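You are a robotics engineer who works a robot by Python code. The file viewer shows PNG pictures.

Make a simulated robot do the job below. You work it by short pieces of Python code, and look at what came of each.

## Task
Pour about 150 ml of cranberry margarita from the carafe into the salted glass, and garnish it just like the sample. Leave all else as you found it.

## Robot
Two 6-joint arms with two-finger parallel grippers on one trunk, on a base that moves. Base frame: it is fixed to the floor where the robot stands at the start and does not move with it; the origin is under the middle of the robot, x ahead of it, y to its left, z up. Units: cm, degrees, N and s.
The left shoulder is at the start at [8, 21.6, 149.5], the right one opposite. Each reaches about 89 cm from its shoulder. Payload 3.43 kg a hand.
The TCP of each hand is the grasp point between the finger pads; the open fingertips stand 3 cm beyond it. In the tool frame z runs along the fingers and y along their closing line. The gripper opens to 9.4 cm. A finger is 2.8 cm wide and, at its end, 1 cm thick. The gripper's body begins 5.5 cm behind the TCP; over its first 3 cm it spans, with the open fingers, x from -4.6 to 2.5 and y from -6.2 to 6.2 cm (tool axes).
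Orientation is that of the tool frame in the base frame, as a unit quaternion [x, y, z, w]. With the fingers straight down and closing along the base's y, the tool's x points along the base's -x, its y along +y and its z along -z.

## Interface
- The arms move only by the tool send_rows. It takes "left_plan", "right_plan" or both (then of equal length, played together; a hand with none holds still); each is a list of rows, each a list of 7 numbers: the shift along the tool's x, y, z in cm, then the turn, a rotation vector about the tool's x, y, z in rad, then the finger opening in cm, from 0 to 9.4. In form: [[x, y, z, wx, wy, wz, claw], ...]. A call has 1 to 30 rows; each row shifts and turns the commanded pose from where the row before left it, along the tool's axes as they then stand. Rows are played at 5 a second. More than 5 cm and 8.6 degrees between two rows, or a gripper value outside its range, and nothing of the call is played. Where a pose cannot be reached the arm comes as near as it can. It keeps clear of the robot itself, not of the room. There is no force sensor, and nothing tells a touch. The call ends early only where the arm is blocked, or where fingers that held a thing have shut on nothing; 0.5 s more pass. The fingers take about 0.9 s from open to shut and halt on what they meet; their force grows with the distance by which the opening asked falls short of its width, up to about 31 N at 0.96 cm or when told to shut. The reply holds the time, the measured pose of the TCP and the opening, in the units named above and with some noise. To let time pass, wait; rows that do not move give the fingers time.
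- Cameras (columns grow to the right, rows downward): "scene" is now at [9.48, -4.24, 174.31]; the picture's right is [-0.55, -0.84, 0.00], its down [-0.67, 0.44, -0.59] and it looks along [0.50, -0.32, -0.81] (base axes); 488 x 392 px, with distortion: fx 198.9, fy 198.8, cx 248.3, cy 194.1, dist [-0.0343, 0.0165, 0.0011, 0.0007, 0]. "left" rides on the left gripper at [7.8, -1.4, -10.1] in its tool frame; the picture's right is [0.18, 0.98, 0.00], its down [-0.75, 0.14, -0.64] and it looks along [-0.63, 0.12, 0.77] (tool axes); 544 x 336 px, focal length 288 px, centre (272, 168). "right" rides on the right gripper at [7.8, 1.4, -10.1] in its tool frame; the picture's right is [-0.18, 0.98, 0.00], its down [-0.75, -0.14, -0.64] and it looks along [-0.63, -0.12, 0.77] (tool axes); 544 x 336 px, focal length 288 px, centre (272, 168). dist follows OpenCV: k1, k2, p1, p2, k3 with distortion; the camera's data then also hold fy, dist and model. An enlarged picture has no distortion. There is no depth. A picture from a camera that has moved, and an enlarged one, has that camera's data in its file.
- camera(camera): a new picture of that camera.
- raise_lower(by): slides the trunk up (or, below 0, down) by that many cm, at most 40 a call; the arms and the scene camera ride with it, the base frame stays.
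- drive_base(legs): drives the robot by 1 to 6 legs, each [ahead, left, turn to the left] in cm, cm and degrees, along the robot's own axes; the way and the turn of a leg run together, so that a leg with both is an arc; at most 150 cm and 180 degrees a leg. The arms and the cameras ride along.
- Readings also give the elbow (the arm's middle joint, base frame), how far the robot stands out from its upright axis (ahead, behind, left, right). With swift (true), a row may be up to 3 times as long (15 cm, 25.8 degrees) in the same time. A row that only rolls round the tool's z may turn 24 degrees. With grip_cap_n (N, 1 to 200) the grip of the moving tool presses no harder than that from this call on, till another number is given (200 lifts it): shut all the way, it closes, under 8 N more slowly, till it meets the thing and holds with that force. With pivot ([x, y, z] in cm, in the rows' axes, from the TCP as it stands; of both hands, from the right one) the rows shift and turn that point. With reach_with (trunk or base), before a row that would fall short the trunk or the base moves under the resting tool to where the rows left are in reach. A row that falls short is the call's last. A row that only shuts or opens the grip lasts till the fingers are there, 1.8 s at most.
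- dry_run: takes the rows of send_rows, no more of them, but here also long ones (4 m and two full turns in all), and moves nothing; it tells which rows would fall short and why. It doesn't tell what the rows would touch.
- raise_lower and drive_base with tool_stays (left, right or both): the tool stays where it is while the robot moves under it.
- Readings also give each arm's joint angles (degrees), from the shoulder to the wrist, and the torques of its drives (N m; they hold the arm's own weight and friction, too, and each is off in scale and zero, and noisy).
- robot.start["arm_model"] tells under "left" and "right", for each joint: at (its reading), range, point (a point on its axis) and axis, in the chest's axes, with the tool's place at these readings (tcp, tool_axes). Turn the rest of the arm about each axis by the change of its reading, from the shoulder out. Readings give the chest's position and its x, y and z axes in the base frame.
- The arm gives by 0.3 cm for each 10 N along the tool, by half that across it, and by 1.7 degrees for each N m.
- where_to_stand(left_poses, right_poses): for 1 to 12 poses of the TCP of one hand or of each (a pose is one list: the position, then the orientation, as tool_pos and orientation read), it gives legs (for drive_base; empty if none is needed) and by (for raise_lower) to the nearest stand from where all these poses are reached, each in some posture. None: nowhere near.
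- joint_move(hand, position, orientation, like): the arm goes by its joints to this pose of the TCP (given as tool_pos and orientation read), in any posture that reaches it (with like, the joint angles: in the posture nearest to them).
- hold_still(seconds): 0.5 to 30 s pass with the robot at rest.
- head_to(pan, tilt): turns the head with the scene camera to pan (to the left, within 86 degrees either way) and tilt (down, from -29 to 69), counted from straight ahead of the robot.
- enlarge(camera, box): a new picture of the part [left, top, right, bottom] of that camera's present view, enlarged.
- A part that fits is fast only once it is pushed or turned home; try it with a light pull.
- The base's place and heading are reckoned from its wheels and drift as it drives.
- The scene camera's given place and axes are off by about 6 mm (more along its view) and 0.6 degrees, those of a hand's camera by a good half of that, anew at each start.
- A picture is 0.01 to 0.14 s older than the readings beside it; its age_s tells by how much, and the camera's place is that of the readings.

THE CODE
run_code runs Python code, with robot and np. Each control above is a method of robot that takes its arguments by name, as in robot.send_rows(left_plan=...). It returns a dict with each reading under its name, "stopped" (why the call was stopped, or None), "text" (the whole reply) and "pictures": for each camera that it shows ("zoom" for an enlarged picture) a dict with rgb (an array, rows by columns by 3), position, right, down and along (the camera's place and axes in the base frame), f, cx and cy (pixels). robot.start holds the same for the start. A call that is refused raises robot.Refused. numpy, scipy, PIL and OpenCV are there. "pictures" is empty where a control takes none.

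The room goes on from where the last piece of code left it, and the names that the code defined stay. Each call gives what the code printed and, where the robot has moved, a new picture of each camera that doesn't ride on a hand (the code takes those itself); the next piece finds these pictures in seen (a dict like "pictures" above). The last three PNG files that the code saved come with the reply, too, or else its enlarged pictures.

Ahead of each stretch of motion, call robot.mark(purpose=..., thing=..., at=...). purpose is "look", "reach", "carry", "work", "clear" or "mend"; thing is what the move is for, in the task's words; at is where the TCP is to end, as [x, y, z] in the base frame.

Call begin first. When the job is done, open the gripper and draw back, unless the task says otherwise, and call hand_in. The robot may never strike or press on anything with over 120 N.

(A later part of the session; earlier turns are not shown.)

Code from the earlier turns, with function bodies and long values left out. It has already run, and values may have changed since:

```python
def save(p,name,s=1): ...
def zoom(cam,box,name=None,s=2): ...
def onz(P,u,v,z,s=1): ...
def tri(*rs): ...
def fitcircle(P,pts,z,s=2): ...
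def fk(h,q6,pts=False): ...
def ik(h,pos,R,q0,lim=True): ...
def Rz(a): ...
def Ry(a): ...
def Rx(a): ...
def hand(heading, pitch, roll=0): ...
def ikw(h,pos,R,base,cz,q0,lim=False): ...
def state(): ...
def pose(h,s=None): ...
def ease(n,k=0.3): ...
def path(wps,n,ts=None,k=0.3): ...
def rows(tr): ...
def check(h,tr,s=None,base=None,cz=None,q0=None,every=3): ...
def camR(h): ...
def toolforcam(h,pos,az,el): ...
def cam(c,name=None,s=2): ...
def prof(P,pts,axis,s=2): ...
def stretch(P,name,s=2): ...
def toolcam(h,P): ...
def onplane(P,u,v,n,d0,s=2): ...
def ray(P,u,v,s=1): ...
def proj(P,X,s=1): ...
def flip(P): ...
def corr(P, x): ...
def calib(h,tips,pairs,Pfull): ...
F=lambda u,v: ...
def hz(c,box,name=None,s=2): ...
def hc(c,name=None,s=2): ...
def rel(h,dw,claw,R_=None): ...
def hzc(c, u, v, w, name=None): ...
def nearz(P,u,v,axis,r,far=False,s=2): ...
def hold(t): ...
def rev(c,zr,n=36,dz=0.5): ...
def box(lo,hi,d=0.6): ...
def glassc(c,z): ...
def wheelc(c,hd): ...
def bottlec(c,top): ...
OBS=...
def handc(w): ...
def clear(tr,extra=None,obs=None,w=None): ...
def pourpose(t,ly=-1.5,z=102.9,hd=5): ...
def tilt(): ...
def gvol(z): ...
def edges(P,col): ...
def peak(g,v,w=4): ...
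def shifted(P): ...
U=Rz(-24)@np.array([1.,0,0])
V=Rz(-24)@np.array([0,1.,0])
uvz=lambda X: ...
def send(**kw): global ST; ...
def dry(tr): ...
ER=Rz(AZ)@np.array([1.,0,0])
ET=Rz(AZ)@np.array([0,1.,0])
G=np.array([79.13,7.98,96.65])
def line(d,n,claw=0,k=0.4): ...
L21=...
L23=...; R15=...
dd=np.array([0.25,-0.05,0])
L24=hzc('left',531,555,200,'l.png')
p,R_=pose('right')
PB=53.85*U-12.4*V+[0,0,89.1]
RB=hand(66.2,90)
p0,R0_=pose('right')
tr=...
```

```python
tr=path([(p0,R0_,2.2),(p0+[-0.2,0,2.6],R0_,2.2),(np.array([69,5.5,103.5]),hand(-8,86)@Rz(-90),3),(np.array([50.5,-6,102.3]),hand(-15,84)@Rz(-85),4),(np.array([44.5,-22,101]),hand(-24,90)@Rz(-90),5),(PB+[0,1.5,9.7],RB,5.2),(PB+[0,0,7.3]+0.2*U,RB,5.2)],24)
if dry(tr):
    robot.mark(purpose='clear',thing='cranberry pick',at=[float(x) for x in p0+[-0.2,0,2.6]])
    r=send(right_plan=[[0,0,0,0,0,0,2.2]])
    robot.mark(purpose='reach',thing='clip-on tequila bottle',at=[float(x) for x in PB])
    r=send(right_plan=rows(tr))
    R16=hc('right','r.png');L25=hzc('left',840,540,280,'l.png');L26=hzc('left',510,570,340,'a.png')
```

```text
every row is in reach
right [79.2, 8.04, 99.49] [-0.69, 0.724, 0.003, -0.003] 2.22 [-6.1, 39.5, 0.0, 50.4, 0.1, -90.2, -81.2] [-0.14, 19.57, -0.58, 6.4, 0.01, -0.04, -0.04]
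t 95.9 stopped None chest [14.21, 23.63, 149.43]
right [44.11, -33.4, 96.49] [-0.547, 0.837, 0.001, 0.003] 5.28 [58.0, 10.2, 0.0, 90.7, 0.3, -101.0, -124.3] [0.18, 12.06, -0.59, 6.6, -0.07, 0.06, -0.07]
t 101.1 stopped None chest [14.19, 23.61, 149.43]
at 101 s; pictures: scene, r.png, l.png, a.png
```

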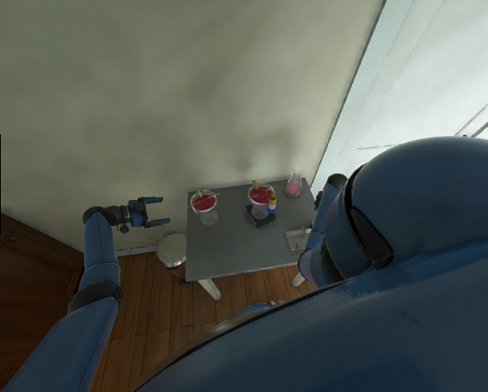

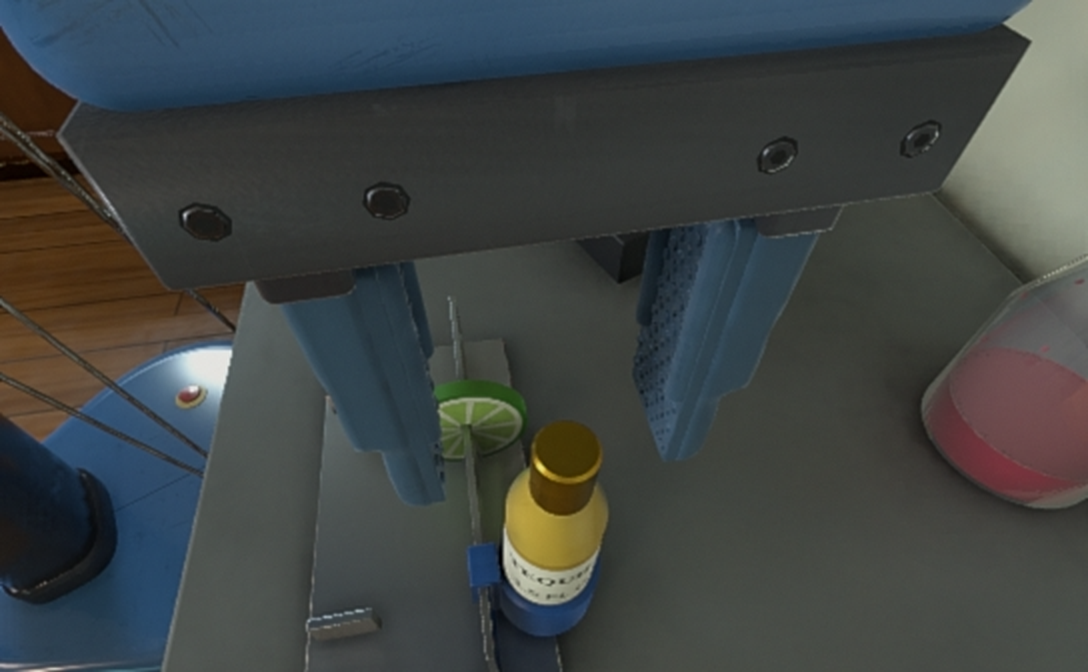

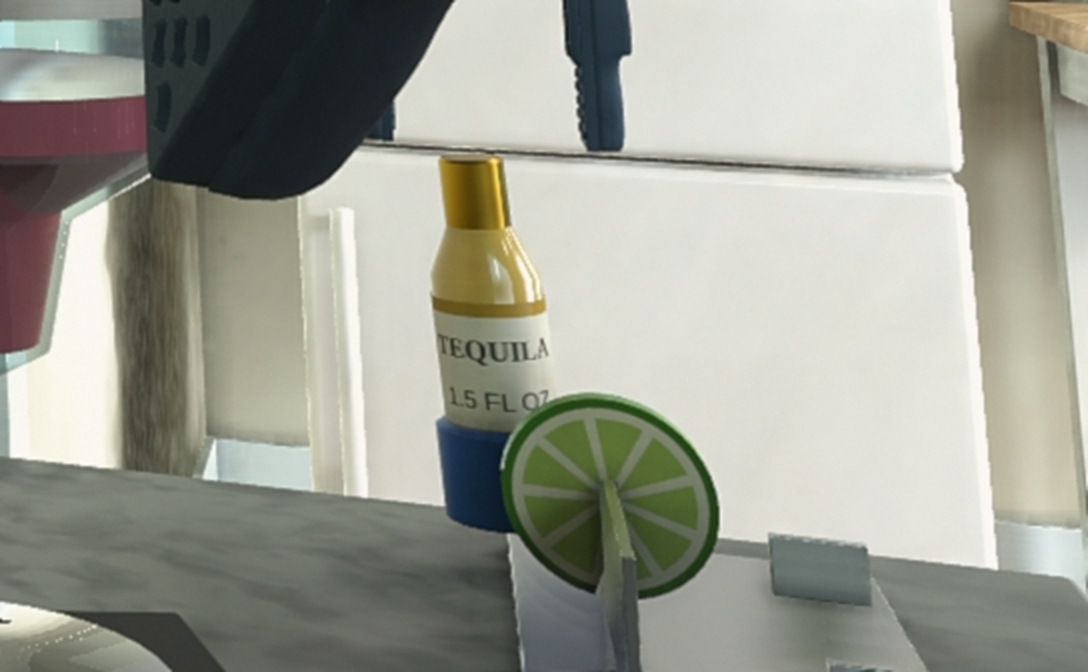

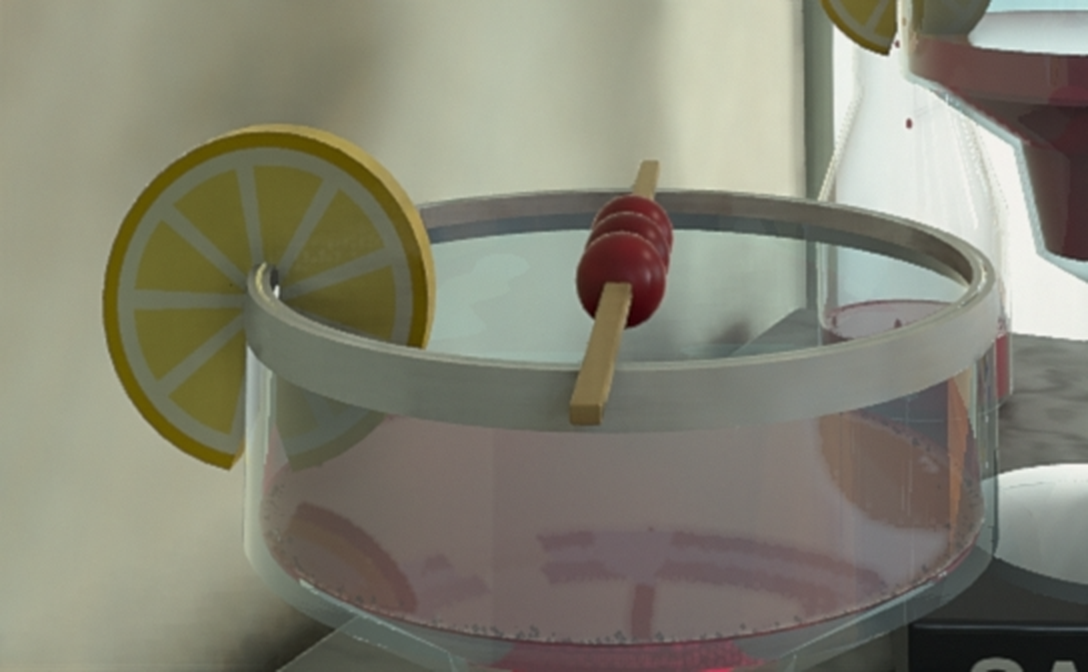

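```python
Rj=hzc('right',550,540,420,'a.png')
p,R_=pose('right');print('tcp',uvz(p),'tip',uvz(p+R_@[0,0,3]))
print('tips in own cam',[uvz(onplane(R16,*uv,[0,0,1],p[2]-3)) for uv in [(445,501),(664,460)]])
print('cap',uvz(onz(R16,567,450,92.7,2)))
print('body',[uvz(onplane(R16,*uv,V,-12.4)) for uv in [(505,515),(608,515),(503,565),(596,565)]])
print('hook',[uvz(onz(R16,*uv,85.4,2)) for uv in [(468,547),(497,545),(472,586),(501,582)]])
print('rail',[uvz(onz(R16,*uv,85.05,2)) for uv in [(465,428),(477,540),(484,600),(490,655)]])
print('L tips',[uvz(onplane(L25,*uv,V,-11.1)) for uv in [(394,140),(587,150)]])
print('L bottle',[uvz(onplane(L25,*uv,V,-12.4)) for uv in [(439,158),(502,158),(431,303),(546,303),(443,415),(552,380)]])
```

```text
tcp [ 53.88 -12.57  96.49] tip [ 53.89 -12.55  93.49]
tips in own cam [array([ 51.46, -14.04,  93.49]), array([ 56.8 , -13.96,  93.49])]
cap [ 54.64 -12.83  92.7 ]
body [array([ 52.84, -12.4 ,  88.3 ]), array([ 56.4 , -12.4 ,  86.77]), array([ 52.53, -12.4 ,  83.77]), array([ 56.33, -12.4 ,  81.71])]
hook [array([ 51.39, -12.1 ,  85.4 ]), array([ 52.43, -12.22,  85.4 ]), array([ 51.39, -13.47,  85.4 ]), array([ 52.39, -13.52,  85.4 ])]
rail [array([51.75, -6.9 , 85.05]), array([ 51.72, -11.76,  85.05]), array([ 51.73, -13.9 ,  85.05]), array([ 51.72, -15.62,  85.05])]
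L tips [array([ 56.8, -11.1,  93.5]), array([ 51.43, -11.1 ,  93.5 ])]
L bottle [array([ 55.54, -12.4 ,  92.84]), array([ 53.74, -12.4 ,  92.95]), array([ 56.  , -12.4 ,  88.36]), array([ 52.75, -12.4 ,  88.63]), array([ 55.84, -12.4 ,  84.98]), array([ 52.72, -12.4 ,  86.33])]
at 101 s; pictures: a.png
```

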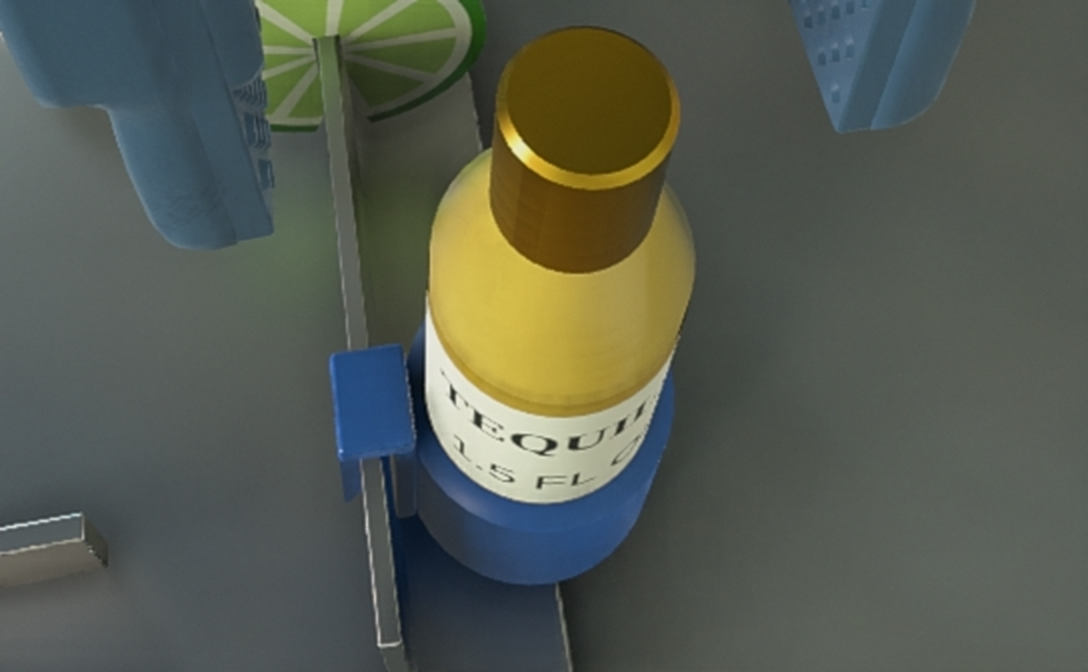

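```python
p0,R0_=pose('right');dd=-0.1*U-0.2*V
tr=path([(p0,R0_,5.2),(p0+0.6*dd+[0,0,-3.5],RB,5.2),(p0+dd+[0,0,-7.45],RB,5.2)],8)
r=send(right_plan=rows(tr))
R17=hzc('right',540,430,520,'r.png');L27=hzc('left',830,560,200,'l.png')
```

```text
right [44.12, -33.63, 88.77] [-0.547, 0.837, -0.001, -0.002] 5.28 [58.0, 10.7, 0.0, 76.7, -0.2, -87.3, -124.3] [-0.2, 11.54, -0.7, 6.64, -0.03, 0.0, -0.02]
t 102.9 stopped None chest [14.2, 23.61, 149.43]
at 103 s; pictures: scene, r.png, l.png
```

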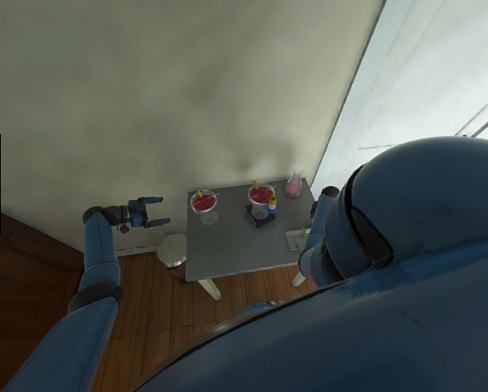

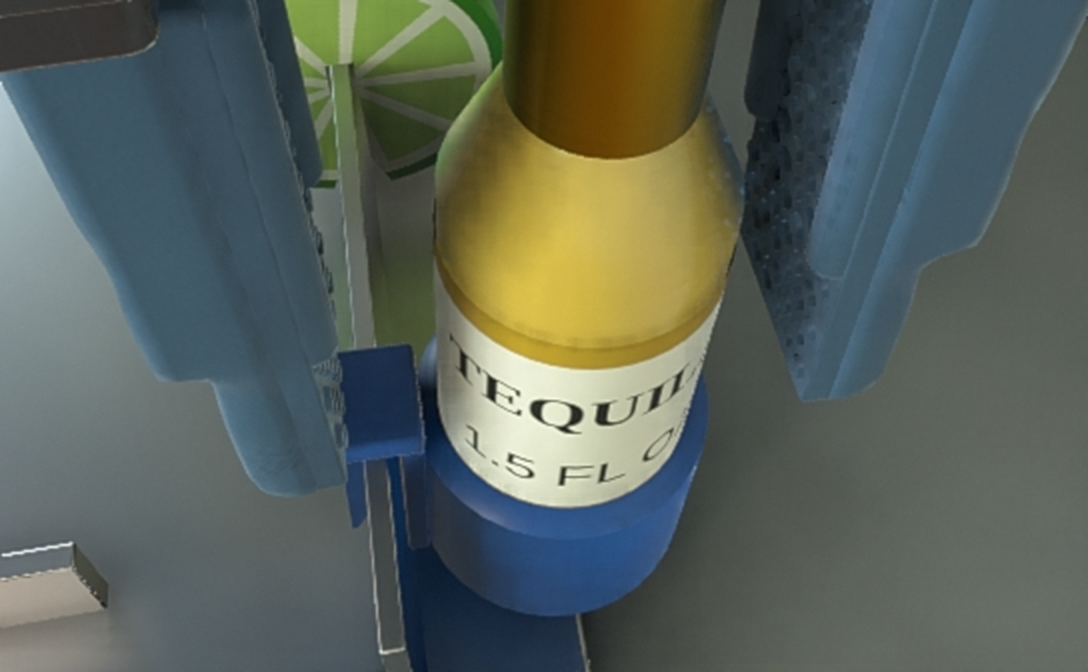

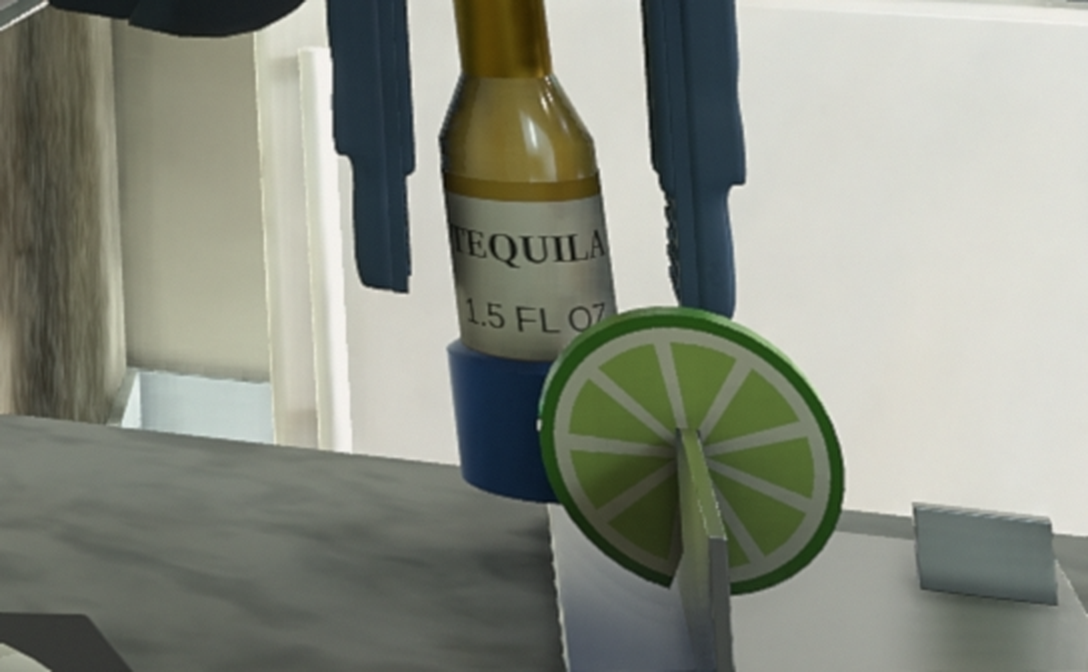

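```python
tipL=uvz(onplane(L27,409,293,V,-11.4));print('L tip',tipL,'rail',uvz(onplane(L27,689,430,V,-5.9)))
p,R_=pose('right')
print('tips',[uvz(onplane(R17,*uv,[0,0,1],p[2]-3)) for uv in [(347,487),(803,402)]],'rail',[uvz(onz(R17,*uv,85.05,2)) for uv in [(362,335),(391,645)]])
if tipL[2]>85.75:
    r=send(right_plan=[[0,0,0,0,0,0,0]],grip_cap_n=14)
    PBG=pose('right')
    R18=hzc('right',540,430,520,'r.png');L28=hzc('left',830,560,200,'l.png')
```

```text
L tip [ 56.78 -11.4   86.07] rail [51.74 -5.9  85.16]
tips [array([ 51.37, -14.23,  85.77]), array([ 56.73, -14.17,  85.77])] rail [array([ 51.66, -11.87,  85.05]), array([ 51.64, -15.8 ,  85.05])]
right [44.09, -33.58, 88.79] [-0.547, 0.837, -0.001, -0.003] 3.16 [58.0, 10.6, 0.0, 76.9, -0.3, -87.4, -124.2] [-0.4, 12.12, -0.58, 5.76, -0.04, -0.05, 0.01]
t 104.7 stopped None chest [14.19, 23.63, 149.44]
at 105 s; pictures: scene, r.png, l.png
```

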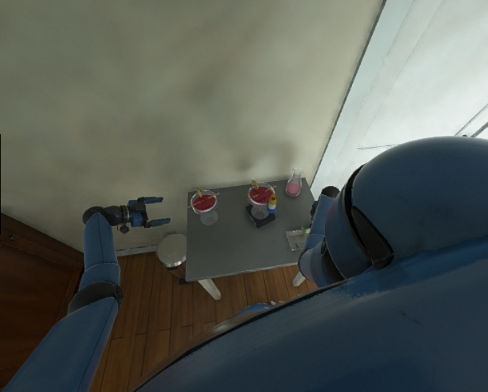

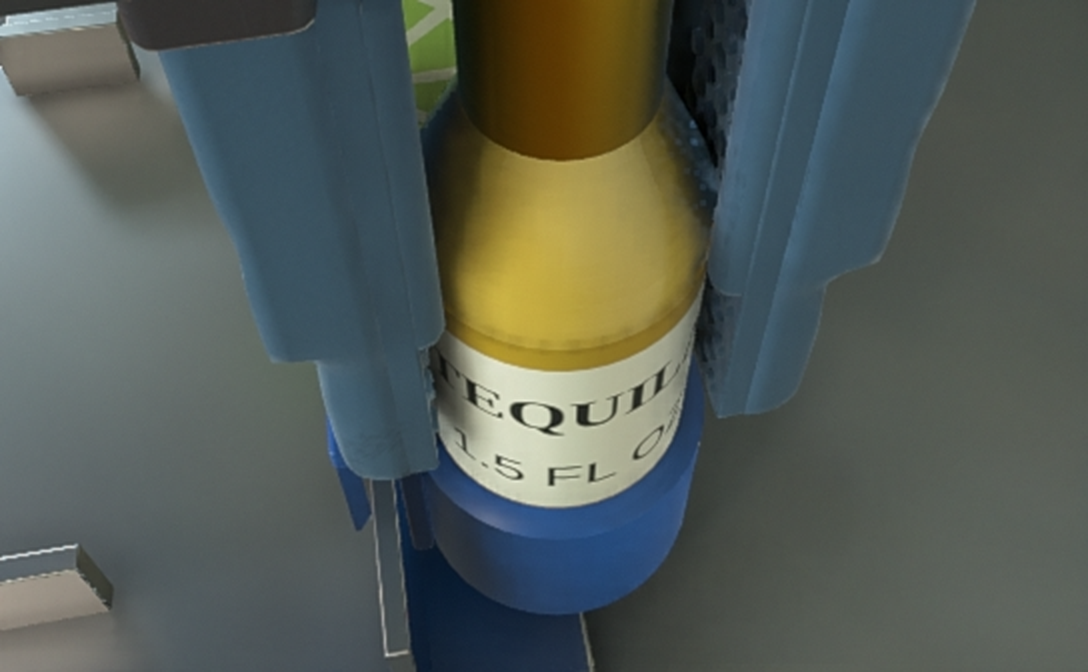

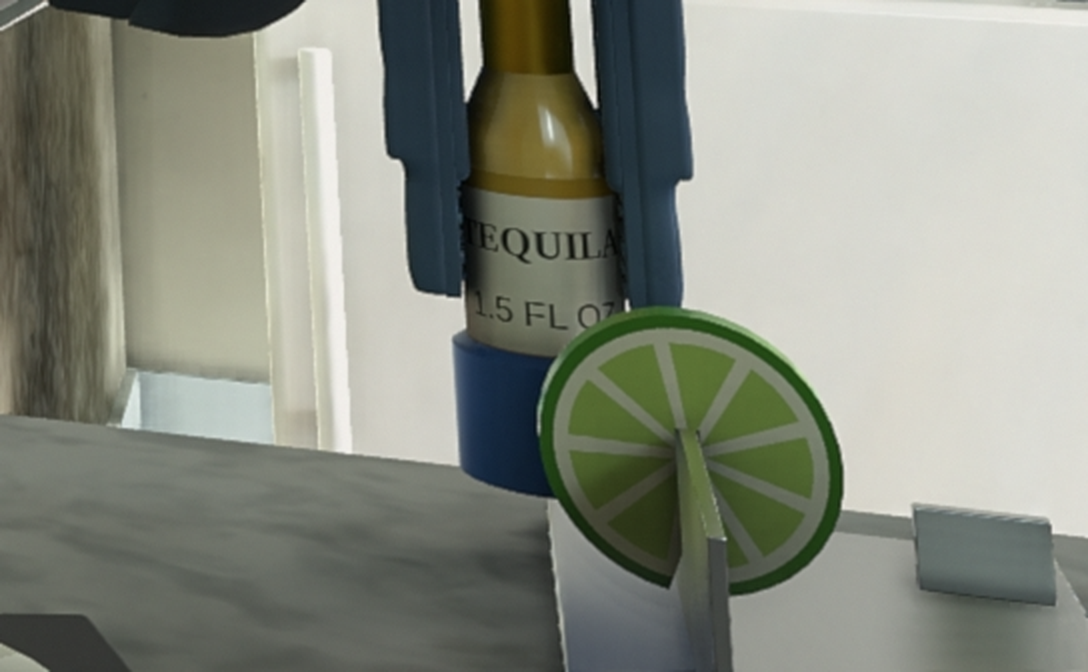

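```python
p0,R0_=pose('right')
btc=np.vstack([rev((0,0),[(-4,.9),(-2,.9),(0,1.6),(3.6,1.85),(6.8,1.85)]),box((-.7,1.7,3.3),(.7,2.85,6.3))])
RBP=hand(-93,90);pB=G-8.2*ER;pB[2]=100.3
print('hook dir',R0_[:,1],RBP[:,1])
wps=[(p0,R0_,0),(p0+[0,0,2.2],R0_,0),(p0+[0,0,4.5],R0_,0),(p0+[-0.3,2.5,8.3],hand(60,90),0),(np.array([44.5,-19,99.5]),hand(-24,90)@Rz(-52),0),(np.array([51,-4,101]),hand(-12,86)@Rz(8),0),(np.array([62,5,103.3]),hand(0,86)@Rz(65),0),(pB+[0,0,3.9],RBP,0)]
ts=np.array([0,4,8,13,26,42,57,68.]);ts/=ts[-1]
tr=path(wps,30,ts=ts,k=0.25)
O2={k:v for k,v in OBS.items() if k!='rackbottle'}
check('right',tr,every=2);clear(tr[4:],btc,obs=O2,w=3.16);dry(tr)
print([uvz(t[0]-p0).round(2) for t in tr[:9]])
```

```text
hook dir [-0.92  0.4   0.  ] [ 1.   -0.05  0.  ]
right 30 rows; max step 2.89 8.3
0 tcp [ 44.1 -33.6  88.8] q [  58.   11.   77.   -0.  -87. -125.] 0.0 el [ 28.  -7. 115.] wr [ 44. -33. 109.] cam [ 39.7 -40.1  98.9]
2 tcp [ 44.1 -33.6  89.4] q [  58.   10.   78.   -0.  -88. -125.] 0.0 el [ 27.  -7. 114.] wr [ 44. -33. 110.] cam [ 39.7 -40.1  99.6]
4 tcp [ 44.1 -33.6  91.2] q [  58.   10.   82.   -0.  -92. -125.] 0.0 el [ 27.  -6. 114.] wr [ 44. -33. 112.] cam [ 39.7 -40.1 101.3]
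6 tcp [ 44.  -33.3  94.1] q [  58.    9.   88.   -0.  -97. -123.] 0.0 el [ 27.  -6. 114.] wr [ 44. -33. 115.] cam [ 39.5 -39.7 104.3]
8 tcp [ 43.7 -29.8  98. ] q [  56.    5.  100.   -0. -105. -112.] 0.0 el [ 26.  -4. 114.] wr [ 44. -30. 119.] cam [ 38.2 -35.5 108.1]
10 tcp [ 43.8 -24.9  99.4] q [  51.   -1.  109.   -0. -109.  -94.] 0.0 el [ 24.  -1. 113.] wr [ 44. -25. 120.] cam [ 37.1 -29.1 109.5]
12 tcp [ 44.4 -19.3  99.5] q [  44.   -6.  116.   -0. -109.  -73.] 0.0 el [ 22.   2. 113.] wr [ 44. -19. 120.] cam [ 36.9 -21.8 109.6]
14 tcp [ 45.9 -13.7  99.7] q [  34.  -11.  120.    1. -108.  -46.] 0.0 el [ 20.   4. 113.] wr [ 45. -14. 120.] cam [ 37.7 -14.  109.6]
16 tcp [ 48.2  -8.5 100.3] q [  23.  -12.  122.    1. -108.  -18.] 0.0 el [ 19.   4. 113.] wr [ 47.  -8. 121.] cam [ 40.   -6.4 110. ]
18 tcp [ 51.2  -3.8 101. ] q [  11.  -10.  122.   -0. -108.   10.] 0.0 el [ 20.   3. 113.] wr [ 50.  -3. 121.] cam [ 43.7   0.5 110.6]
20 tcp [ 54.9   0.2 102. ] q [   3.   -4.  118.   -0. -110.   34.] 0.0 el [ 23.   2. 113.] wr [ 54.   0. 122.] cam [ 48.9   6.1 111.6]
22 tcp [ 59.1   3.4 102.8] q [  -2.    2.  112.   -0. -111.   56.] 0.0 el [ 27.   2. 113.] wr [ 58.   3. 123.] cam [ 55.   10.5 112.6]
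24 tcp [ 63.5   5.7 103.5] q [  -5.   10.  104.   -0. -111.   75.] 0.0 el [ 32.   3. 114.] wr [ 62.   6. 124.] cam [ 61.5  13.5 113.5]
26 tcp [ 67.4   7.2 103.9] q [  -7.   17.   95.   -0. -111.   88.] 0.0 el [ 36.   4. 116.] wr [ 67.   7. 124.] cam [ 67.4  15.2 114. ]
28 tcp [ 70.    8.1 104.1] q [  -7.   22.   88.   -0. -110.   97.] 0.0 el [ 39.   4. 117.] wr [ 70.   8. 125.] cam [ 71.3  15.9 114.2]
30 tcp [ 70.9   8.4 104.2] q [  -7.   24.   85.    0. -109.  100.] 0.0 el [ 40.   4. 118.] wr [ 71.   8. 125.] cam [ 72.7  16.1 114.3]
{'glass': (0.9, 26), 'sample': (5.5, 11), 'carafe': (17.1, 1), 'lime': (4.3, 3), 'wheel': (8.8, 26), 'left': (10.4, 26), 'pick': (5.4, 26)}
every row is in reach
[array([0., 0., 0.]), array([-0.  ,  0.01,  0.16]), array([-0.02,  0.02,  0.64]), array([-0.02,  0.03,  1.41]), array([ 0.01, -0.02,  2.4 ]), array([ 0.07, -0.11,  3.62]), array([-0.17,  0.27,  5.35]), array([-0.9 ,  1.48,  7.49]), array([-1.86,  3.25,  9.21])]
at 105 s; pictures: scene
```

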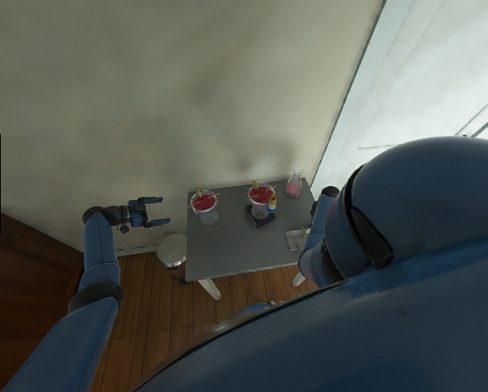

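```python
wps[-1]=(pB+[0,0,4.3],RBP,0);wps[-2]=(np.array([62,5,103.7]),hand(0,86)@Rz(65),0)
tr=path(wps,30,ts=ts,k=0.25)
for i in range(1,6): tr[i]=(np.array([p0[0],p0[1],tr[i][0][2]]),tr[i][1],0)
if dry(tr):
    robot.mark(purpose='carry',thing='clip-on tequila bottle',at=[float(x) for x in pB])
    r=send(right_plan=rows(tr))
    R19=hc('right','r.png');L29=hzc('left',660,520,260,'l.png');L30=hc('left','a.png')
```

```text
every row is in reach
right [71.18, 8.22, 104.78] [0.726, 0.688, 0.0, 0.003] 3.16 [-7.4, 24.2, 0.0, 85.8, -0.3, -109.8, 100.3] [-0.34, 15.9, -0.59, 6.76, -0.03, 0.01, -0.07]
t 111.0 stopped None chest [14.23, 23.63, 149.43]
at 111 s; pictures: scene, r.png, l.png, a.png
```

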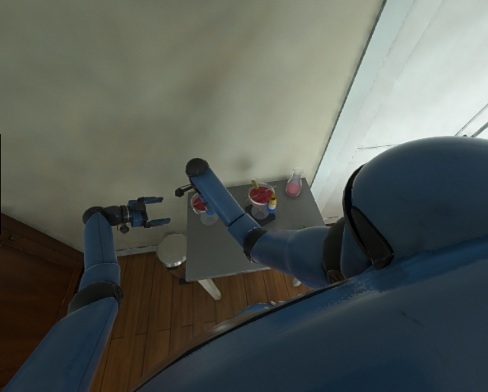

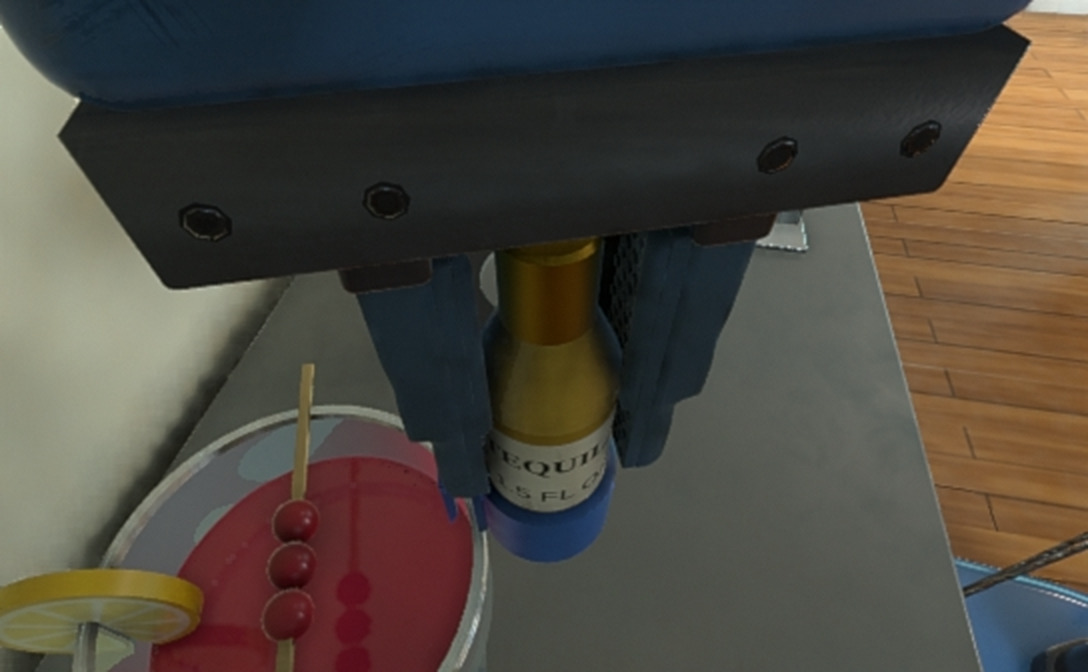

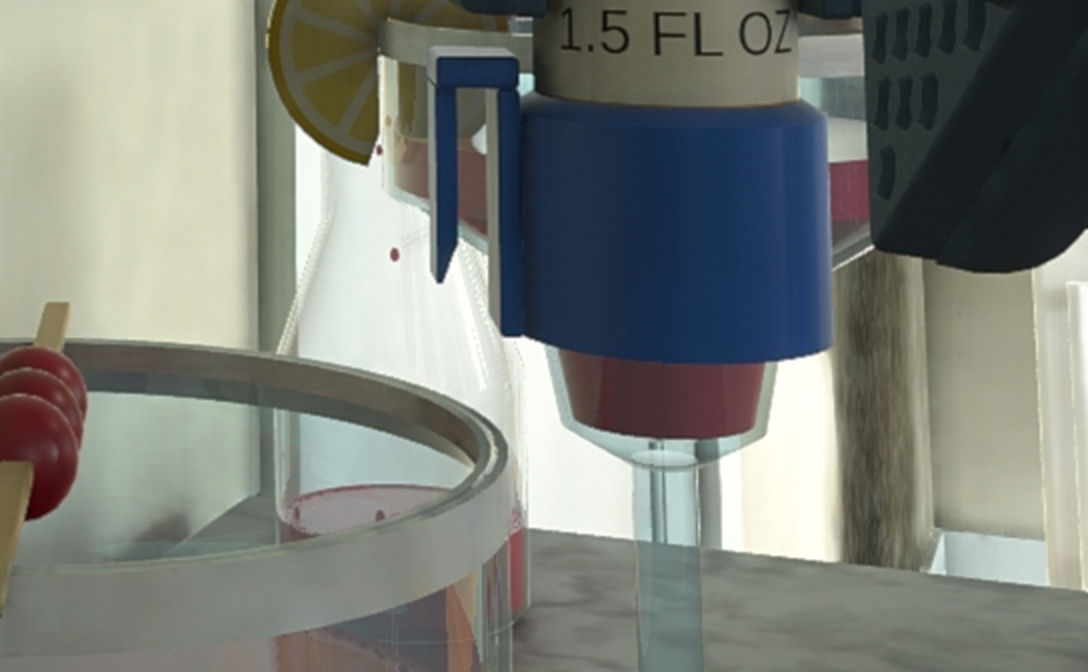

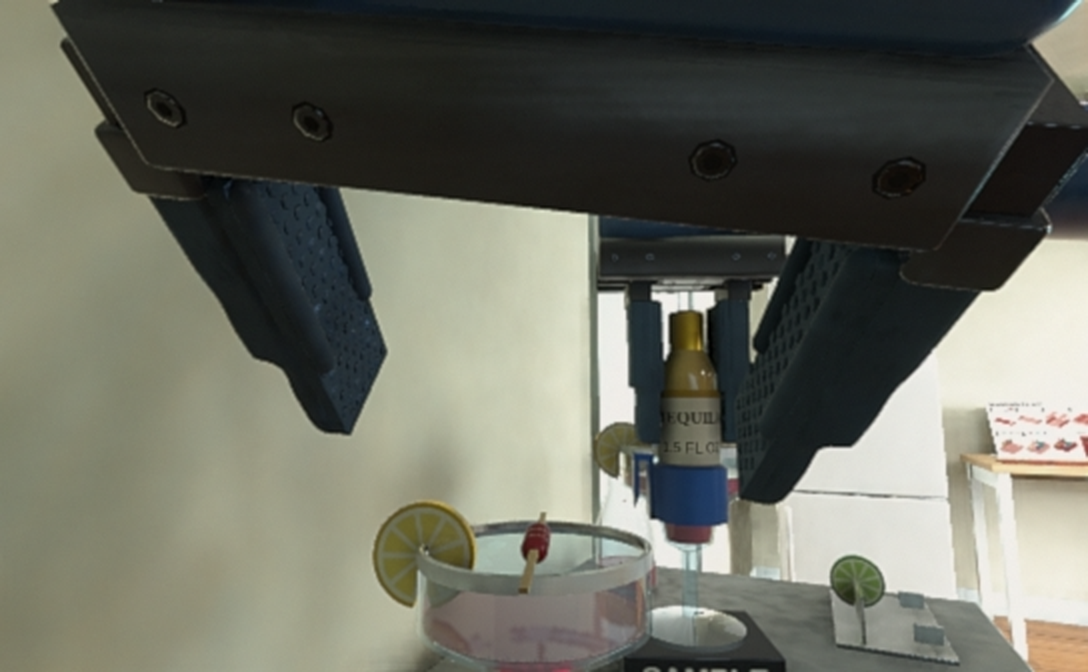

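```python
p,R_=pose('right');print('tcp rel',(p-G)@ER,(p-G)@ET)
for uv,off in [((456,88),.45),((457,238),.45),((443,283),.45),((497,90),.55),((502,334),.55)]:
    X=onplane(L29,*uv,ET,p@ET+off);print(uv,((X-G)@ER).round(3),((X-G)@ET).round(2),X[2].round(2))
print('bottle',prof(L29,[(535,60),(798,60)],p[:2]))
print(prof(L29,[(513,478),(510,560),(512,660),(484,600),(473,465),(494,450)],G[:2]))
for z in (96.3,96.5): print(z,fitcircle(R19,[(102,560),(150,495),(215,442),(280,412),(340,405),(400,416),(488,580),(478,635)],z))
```

```text
tcp rel -7.951665430797157 -0.17639976379030495
(456, 88) -5.332 0.27 100.94
(457, 238) -5.305 0.27 99.13
(443, 283) -5.123 0.27 98.59
(497, 90) -5.822 0.37 100.93
(502, 334) -5.813 0.37 98.01
bottle [[  1.57 101.23]
 [ -1.62 101.28]]
[[-5.9  96.41]
 [-5.85 95.47]
 [-5.84 94.33]
 [-5.53 94.98]
 [-5.44 96.52]
 [-5.69 96.72]]
96.3 (array([79.27,  7.95]), np.float64(6.13), 0.029)
96.5 (array([79.2 ,  8.04]), np.float64(6.06), 0.029)
at 111 s; pictures: none, as the robot has not moved
```

```python
p0,R0_=pose('right');dd=-0.2*ER+0.17*ET
tr=path([(p0,R0_,0),(p0+0.9*dd+[0,0,-0.7],R0_,0),(p0+dd+[0,0,-1.6],R0_,0)],5)
r=send(right_plan=rows(tr))
L31=hzc('left',650,535,182,'l.png')
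```

```text
right [70.96, 8.51, 103.1] [0.725, 0.689, 0.0, 0.003] 3.16 [-7.7, 23.4, 0.0, 84.1, -0.3, -107.2, 100.6] [-0.05, 16.33, -0.6, 6.71, 0.0, 0.04, -0.04]
t 112.3 stopped None chest [14.23, 23.62, 149.43]
at 112 s; pictures: scene, l.png
```

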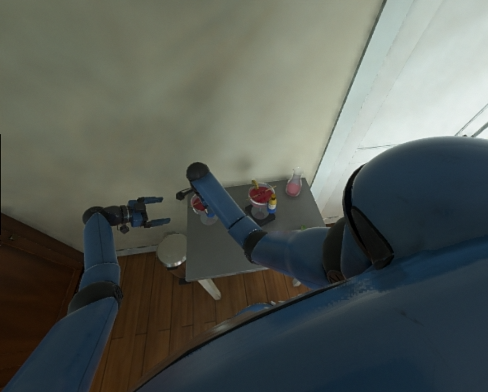

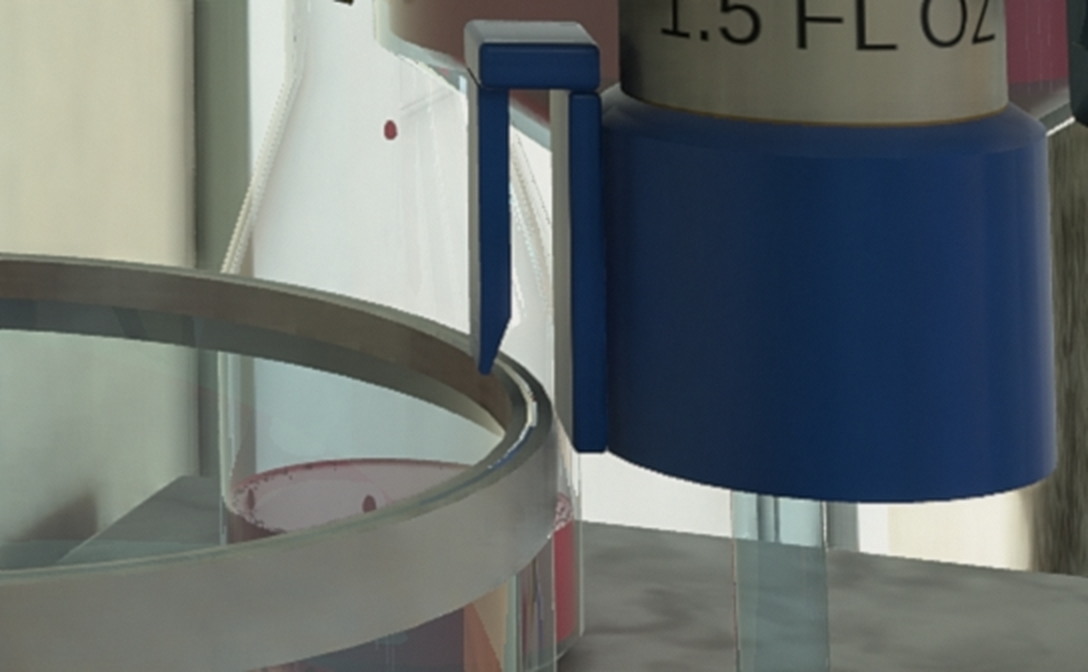

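```python
p,R_=pose('right')
for uv,off in [((508,90),.45),((510,315),.45),((569,93),.55),((576,450),.55)]:
    X=onplane(L31,*uv,ET,p@ET+off);print(uv,((X-G)@ER).round(3),((X-G)@ET).round(2),X[2].round(2))
print(prof(L31,[(558,455),(553,600),(512,620),(505,435),(532,410)],G[:2]))
zseat=onplane(L31,540,91,ET,p@ET+.65)[2];dz=zseat-96.66+0.06;print(zseat,dz)
tr=line(0.03*ER+[0,0,-dz],8)
robot.mark(purpose='work',thing='clip-on tequila bottle',at=[float(x) for x in tr[-1][0]])
r=send(right_plan=rows(tr))
L32=hzc('left',650,580,182,'l.png');L33=hzc('left',550,560,400,'a.png')
```

```text
(508, 90) -5.517 0.55 99.31
(510, 315) -5.491 0.55 97.46
(569, 93) -6.018 0.65 99.3
(576, 450) -6.003 0.65 96.39
[[-5.89 96.36]
 [-5.82 95.2 ]
 [-5.48 95.  ]
 [-5.45 96.49]
 [-5.68 96.71]]
99.33367808564515 2.7336780856451504
right [71.06, 8.5, 100.34] [0.726, 0.688, 0.001, 0.003] 3.16 [-7.6, 22.7, 0.0, 80.2, -0.2, -102.5, 100.4] [-0.88, 14.95, -0.58, 6.77, 0.01, -0.42, 0.02]
t 114.4 stopped None chest [14.23, 23.63, 149.43]
at 114 s; pictures: scene, l.png, a.png
```

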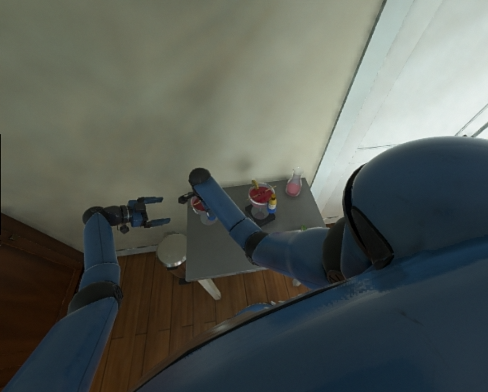

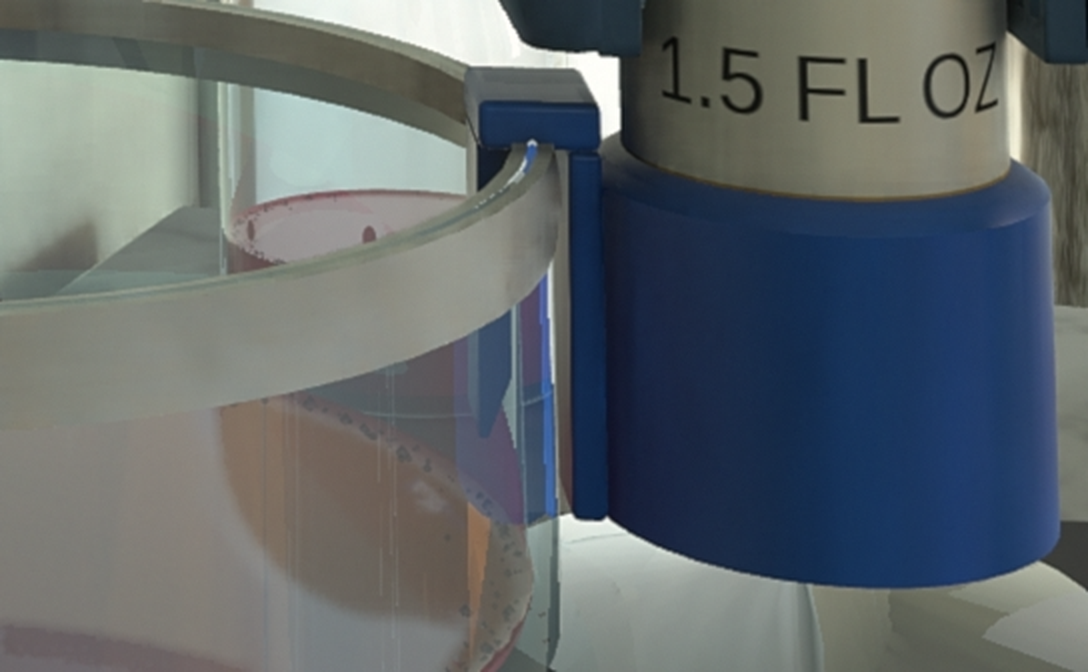

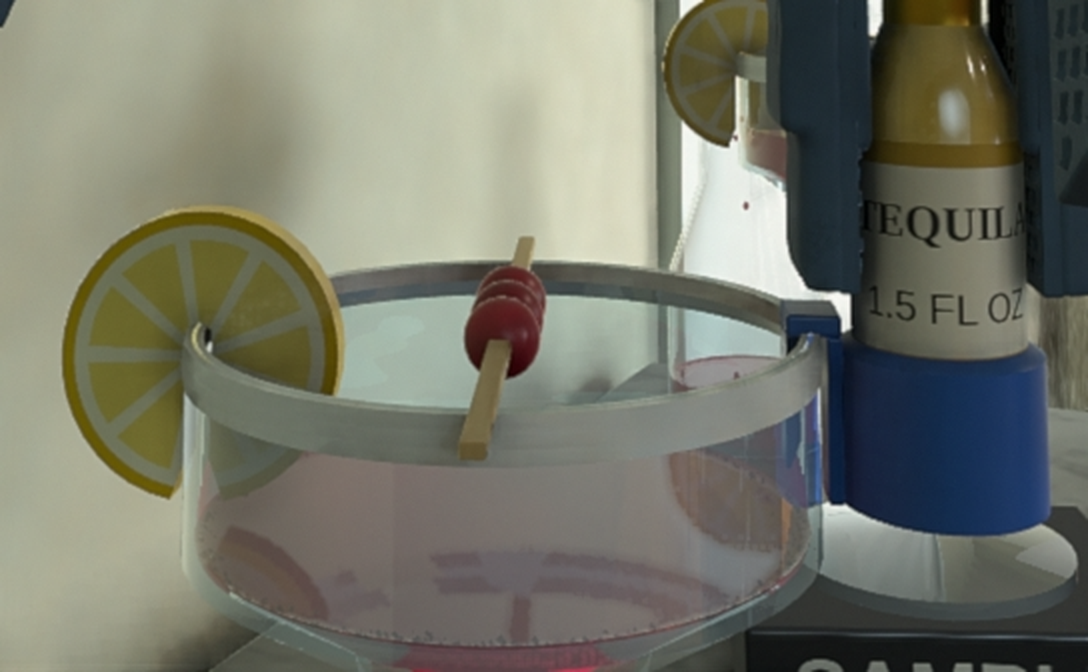

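```python
p0,R0_=pose('right')
end=np.array([56,3,112.])
robot.mark(purpose='clear',thing='clip-on tequila bottle',at=[float(x) for x in end])
r=send(right_plan=[[0,0,0,0,0,0,6.6]],grip_cap_n=200)
L34=hzc('left',560,500,520,'l.png');R20=hc('right','r.png')
p0,R0_=pose('right')
tr=path([(p0,R0_,6.6),(p0+[-0.5,0,4.5],hand(-3,88.5)@Rz(90),6.6),(p0+[-1.5,0,9.3],hand(-3,82)@Rz(90),6.6),(np.array([64,6,112]),hand(-3,72)@Rz(90),6.6),(end,hand(-3,66)@Rz(90),6.6)],14)
O2['bottle']=bottlec((G-8.5*ER)[:2],104.6)
check('right',tr,every=2);clear(tr,obs=O2);dry(tr)
```

```text
right [70.91, 8.46, 100.42] [0.726, 0.688, 0.001, 0.003] 6.53 [-7.6, 22.7, 0.0, 80.4, -0.3, -102.7, 100.5] [-0.02, 16.05, -0.73, 6.18, 0.02, -0.01, -0.05]
t 115.3 stopped None chest [14.21, 23.63, 149.43]
right 14 rows; max step 2.33 3.1
0 tcp [ 70.9   8.5 100.4] q [  -8.   22.   81.   -0. -103.  101.] 0.0 el [ 39.   4. 117.] wr [ 71.   9. 121.] cam [ 72.7  16.2 110.5]
2 tcp [ 70.7   8.4 102.3] q [  -8.   22.   84.   -0. -106.  101.] 0.0 el [ 39.   4. 117.] wr [ 70.   8. 123.] cam [ 72.4  16.2 112.4]
4 tcp [ 70.2   8.5 106.7] q [  -8.   22.   93.   -1. -111.  101.] 0.0 el [ 39.   4. 117.] wr [ 69.   9. 127.] cam [ 71.4  16.3 116.8]
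6 tcp [ 69.    8.3 110.2] q [  -8.   19.  104.   -2. -114.  100.] 0.0 el [ 37.   4. 116.] wr [ 66.   8. 130.] cam [ 69.2  16.1 120.4]
8 tcp [ 65.8   6.8 111.8] q [  -8.   12.  116.   -3. -113.   99.] 0.0 el [ 33.   4. 115.] wr [ 60.   7. 132.] cam [ 64.8  14.7 121.9]
10 tcp [ 61.5   5.  112.1] q [  -6.    4.  127.   -3. -111.   97.] 0.0 el [ 28.   3. 114.] wr [ 55.   5. 131.] cam [ 59.8  12.9 122.1]
12 tcp [ 57.6   3.6 112.1] q [  -4.   -4.  135.   -3. -108.   96.] 0.0 el [ 23.   2. 113.] wr [ 50.   4. 131.] cam [ 55.4  11.5 121.9]
14 tcp [ 56.   3. 112.] q [  -3.   -8.  138.   -3. -106.   95.] 0.0 el [ 21.   2. 113.] wr [ 48.   3. 131.] cam [ 53.6  10.9 121.8]
{'glass': (1.2, 0), 'sample': (13.0, 0), 'carafe': (41.9, 14), 'lime': (35.7, 14), 'wheel': (7.0, 0), 'left': (7.3, 0), 'pick': (3.9, 0), 'bottle': (1.0, 0)}
every row is in reach
at 115 s; pictures: scene, l.png, r.png
```

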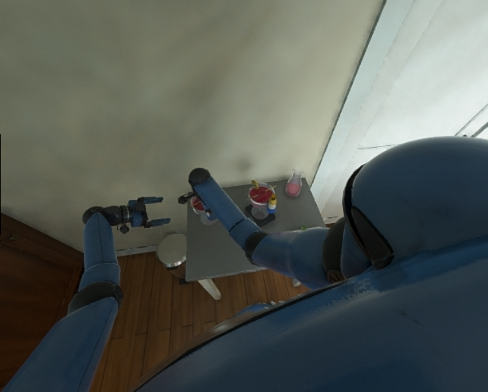

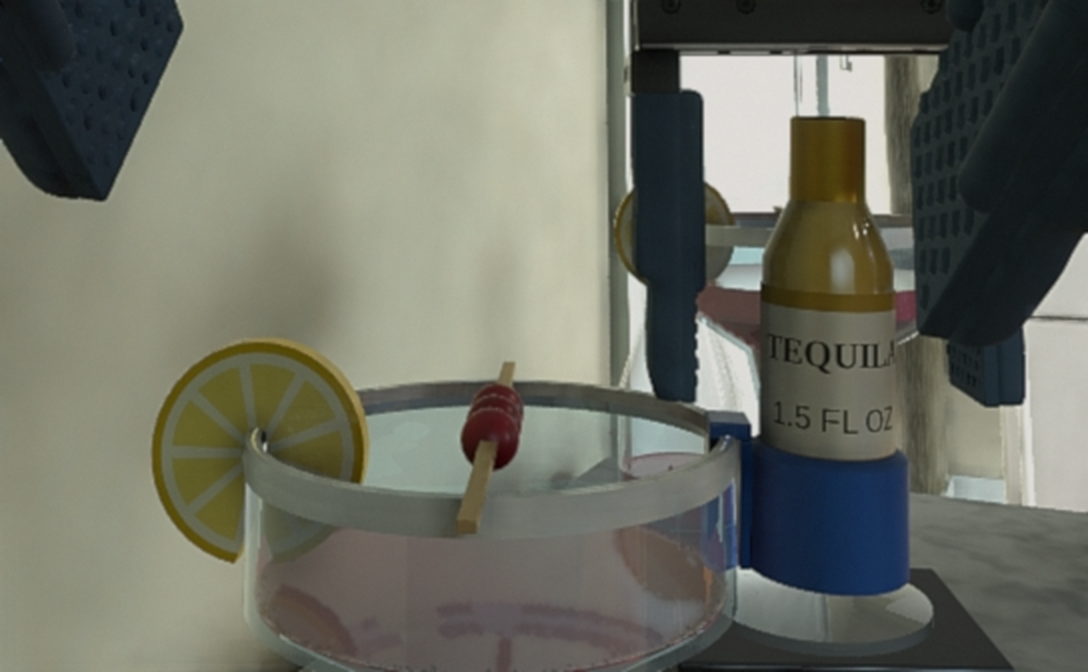

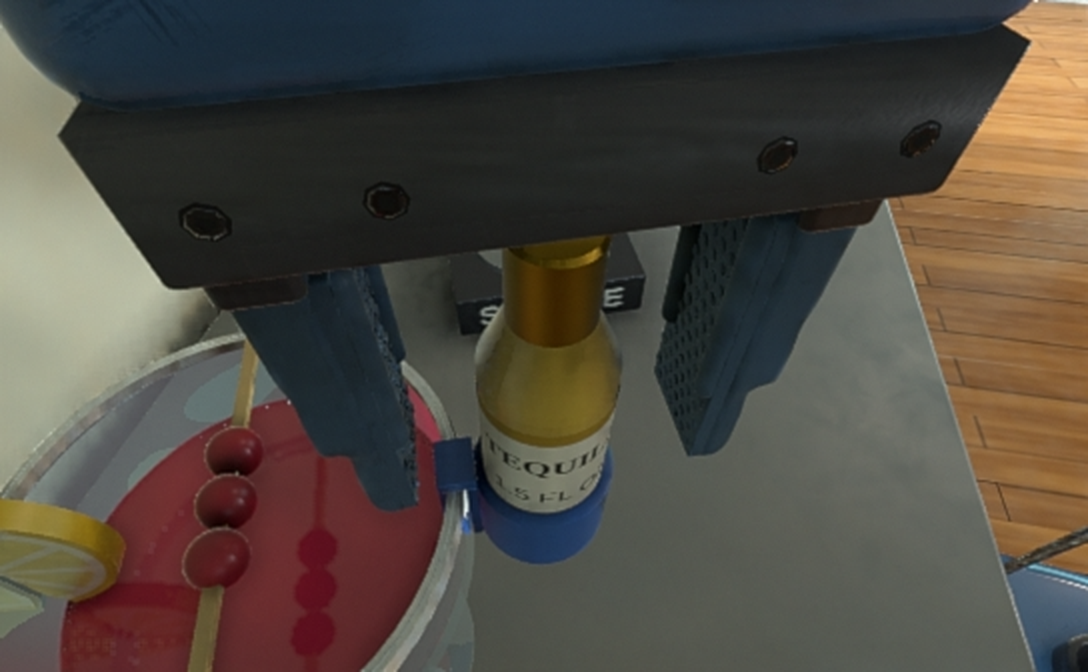

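```python
tr=path([(p0,R0_,6.6),(p0+[-0.3,0,4.5],hand(-3,87.5)@Rz(90),7),(p0+[-1.2,0,9.3],hand(-3,80)@Rz(90),7.5),(np.array([64,6,111.7]),hand(-3,70)@Rz(90),8.5),(end,hand(-3,65)@Rz(90),9.4)],14)
clear(tr[3:],obs=O2)
if dry(tr):
    r=send(right_plan=rows(tr))
    L35=hzc('left',640,500,680,'l.png');Z14=zoom('scene',[175,160,335,288],'a.png');Z15=zoom('scene',[178,180,238,228],'b.png')
```

```text
{'glass': (4.9, 0), 'sample': (14.6, 9), 'carafe': (41.9, 11), 'lime': (35.1, 11), 'wheel': (8.6, 0), 'left': (10.5, 0), 'pick': (5.9, 0), 'bottle': (2.0, 0)}
every row is in reach
right [56.05, 2.99, 112.08] [0.708, 0.673, 0.148, 0.155] 9.35 [-3.2, -7.6, 0.0, 137.8, -2.5, -105.7, 94.9] [-0.37, 6.36, -0.67, 5.56, -0.05, 0.4, 0.0]
t 118.3 stopped None chest [14.18, 23.63, 149.43]
at 118 s; pictures: scene, l.png, a.png, b.png
```

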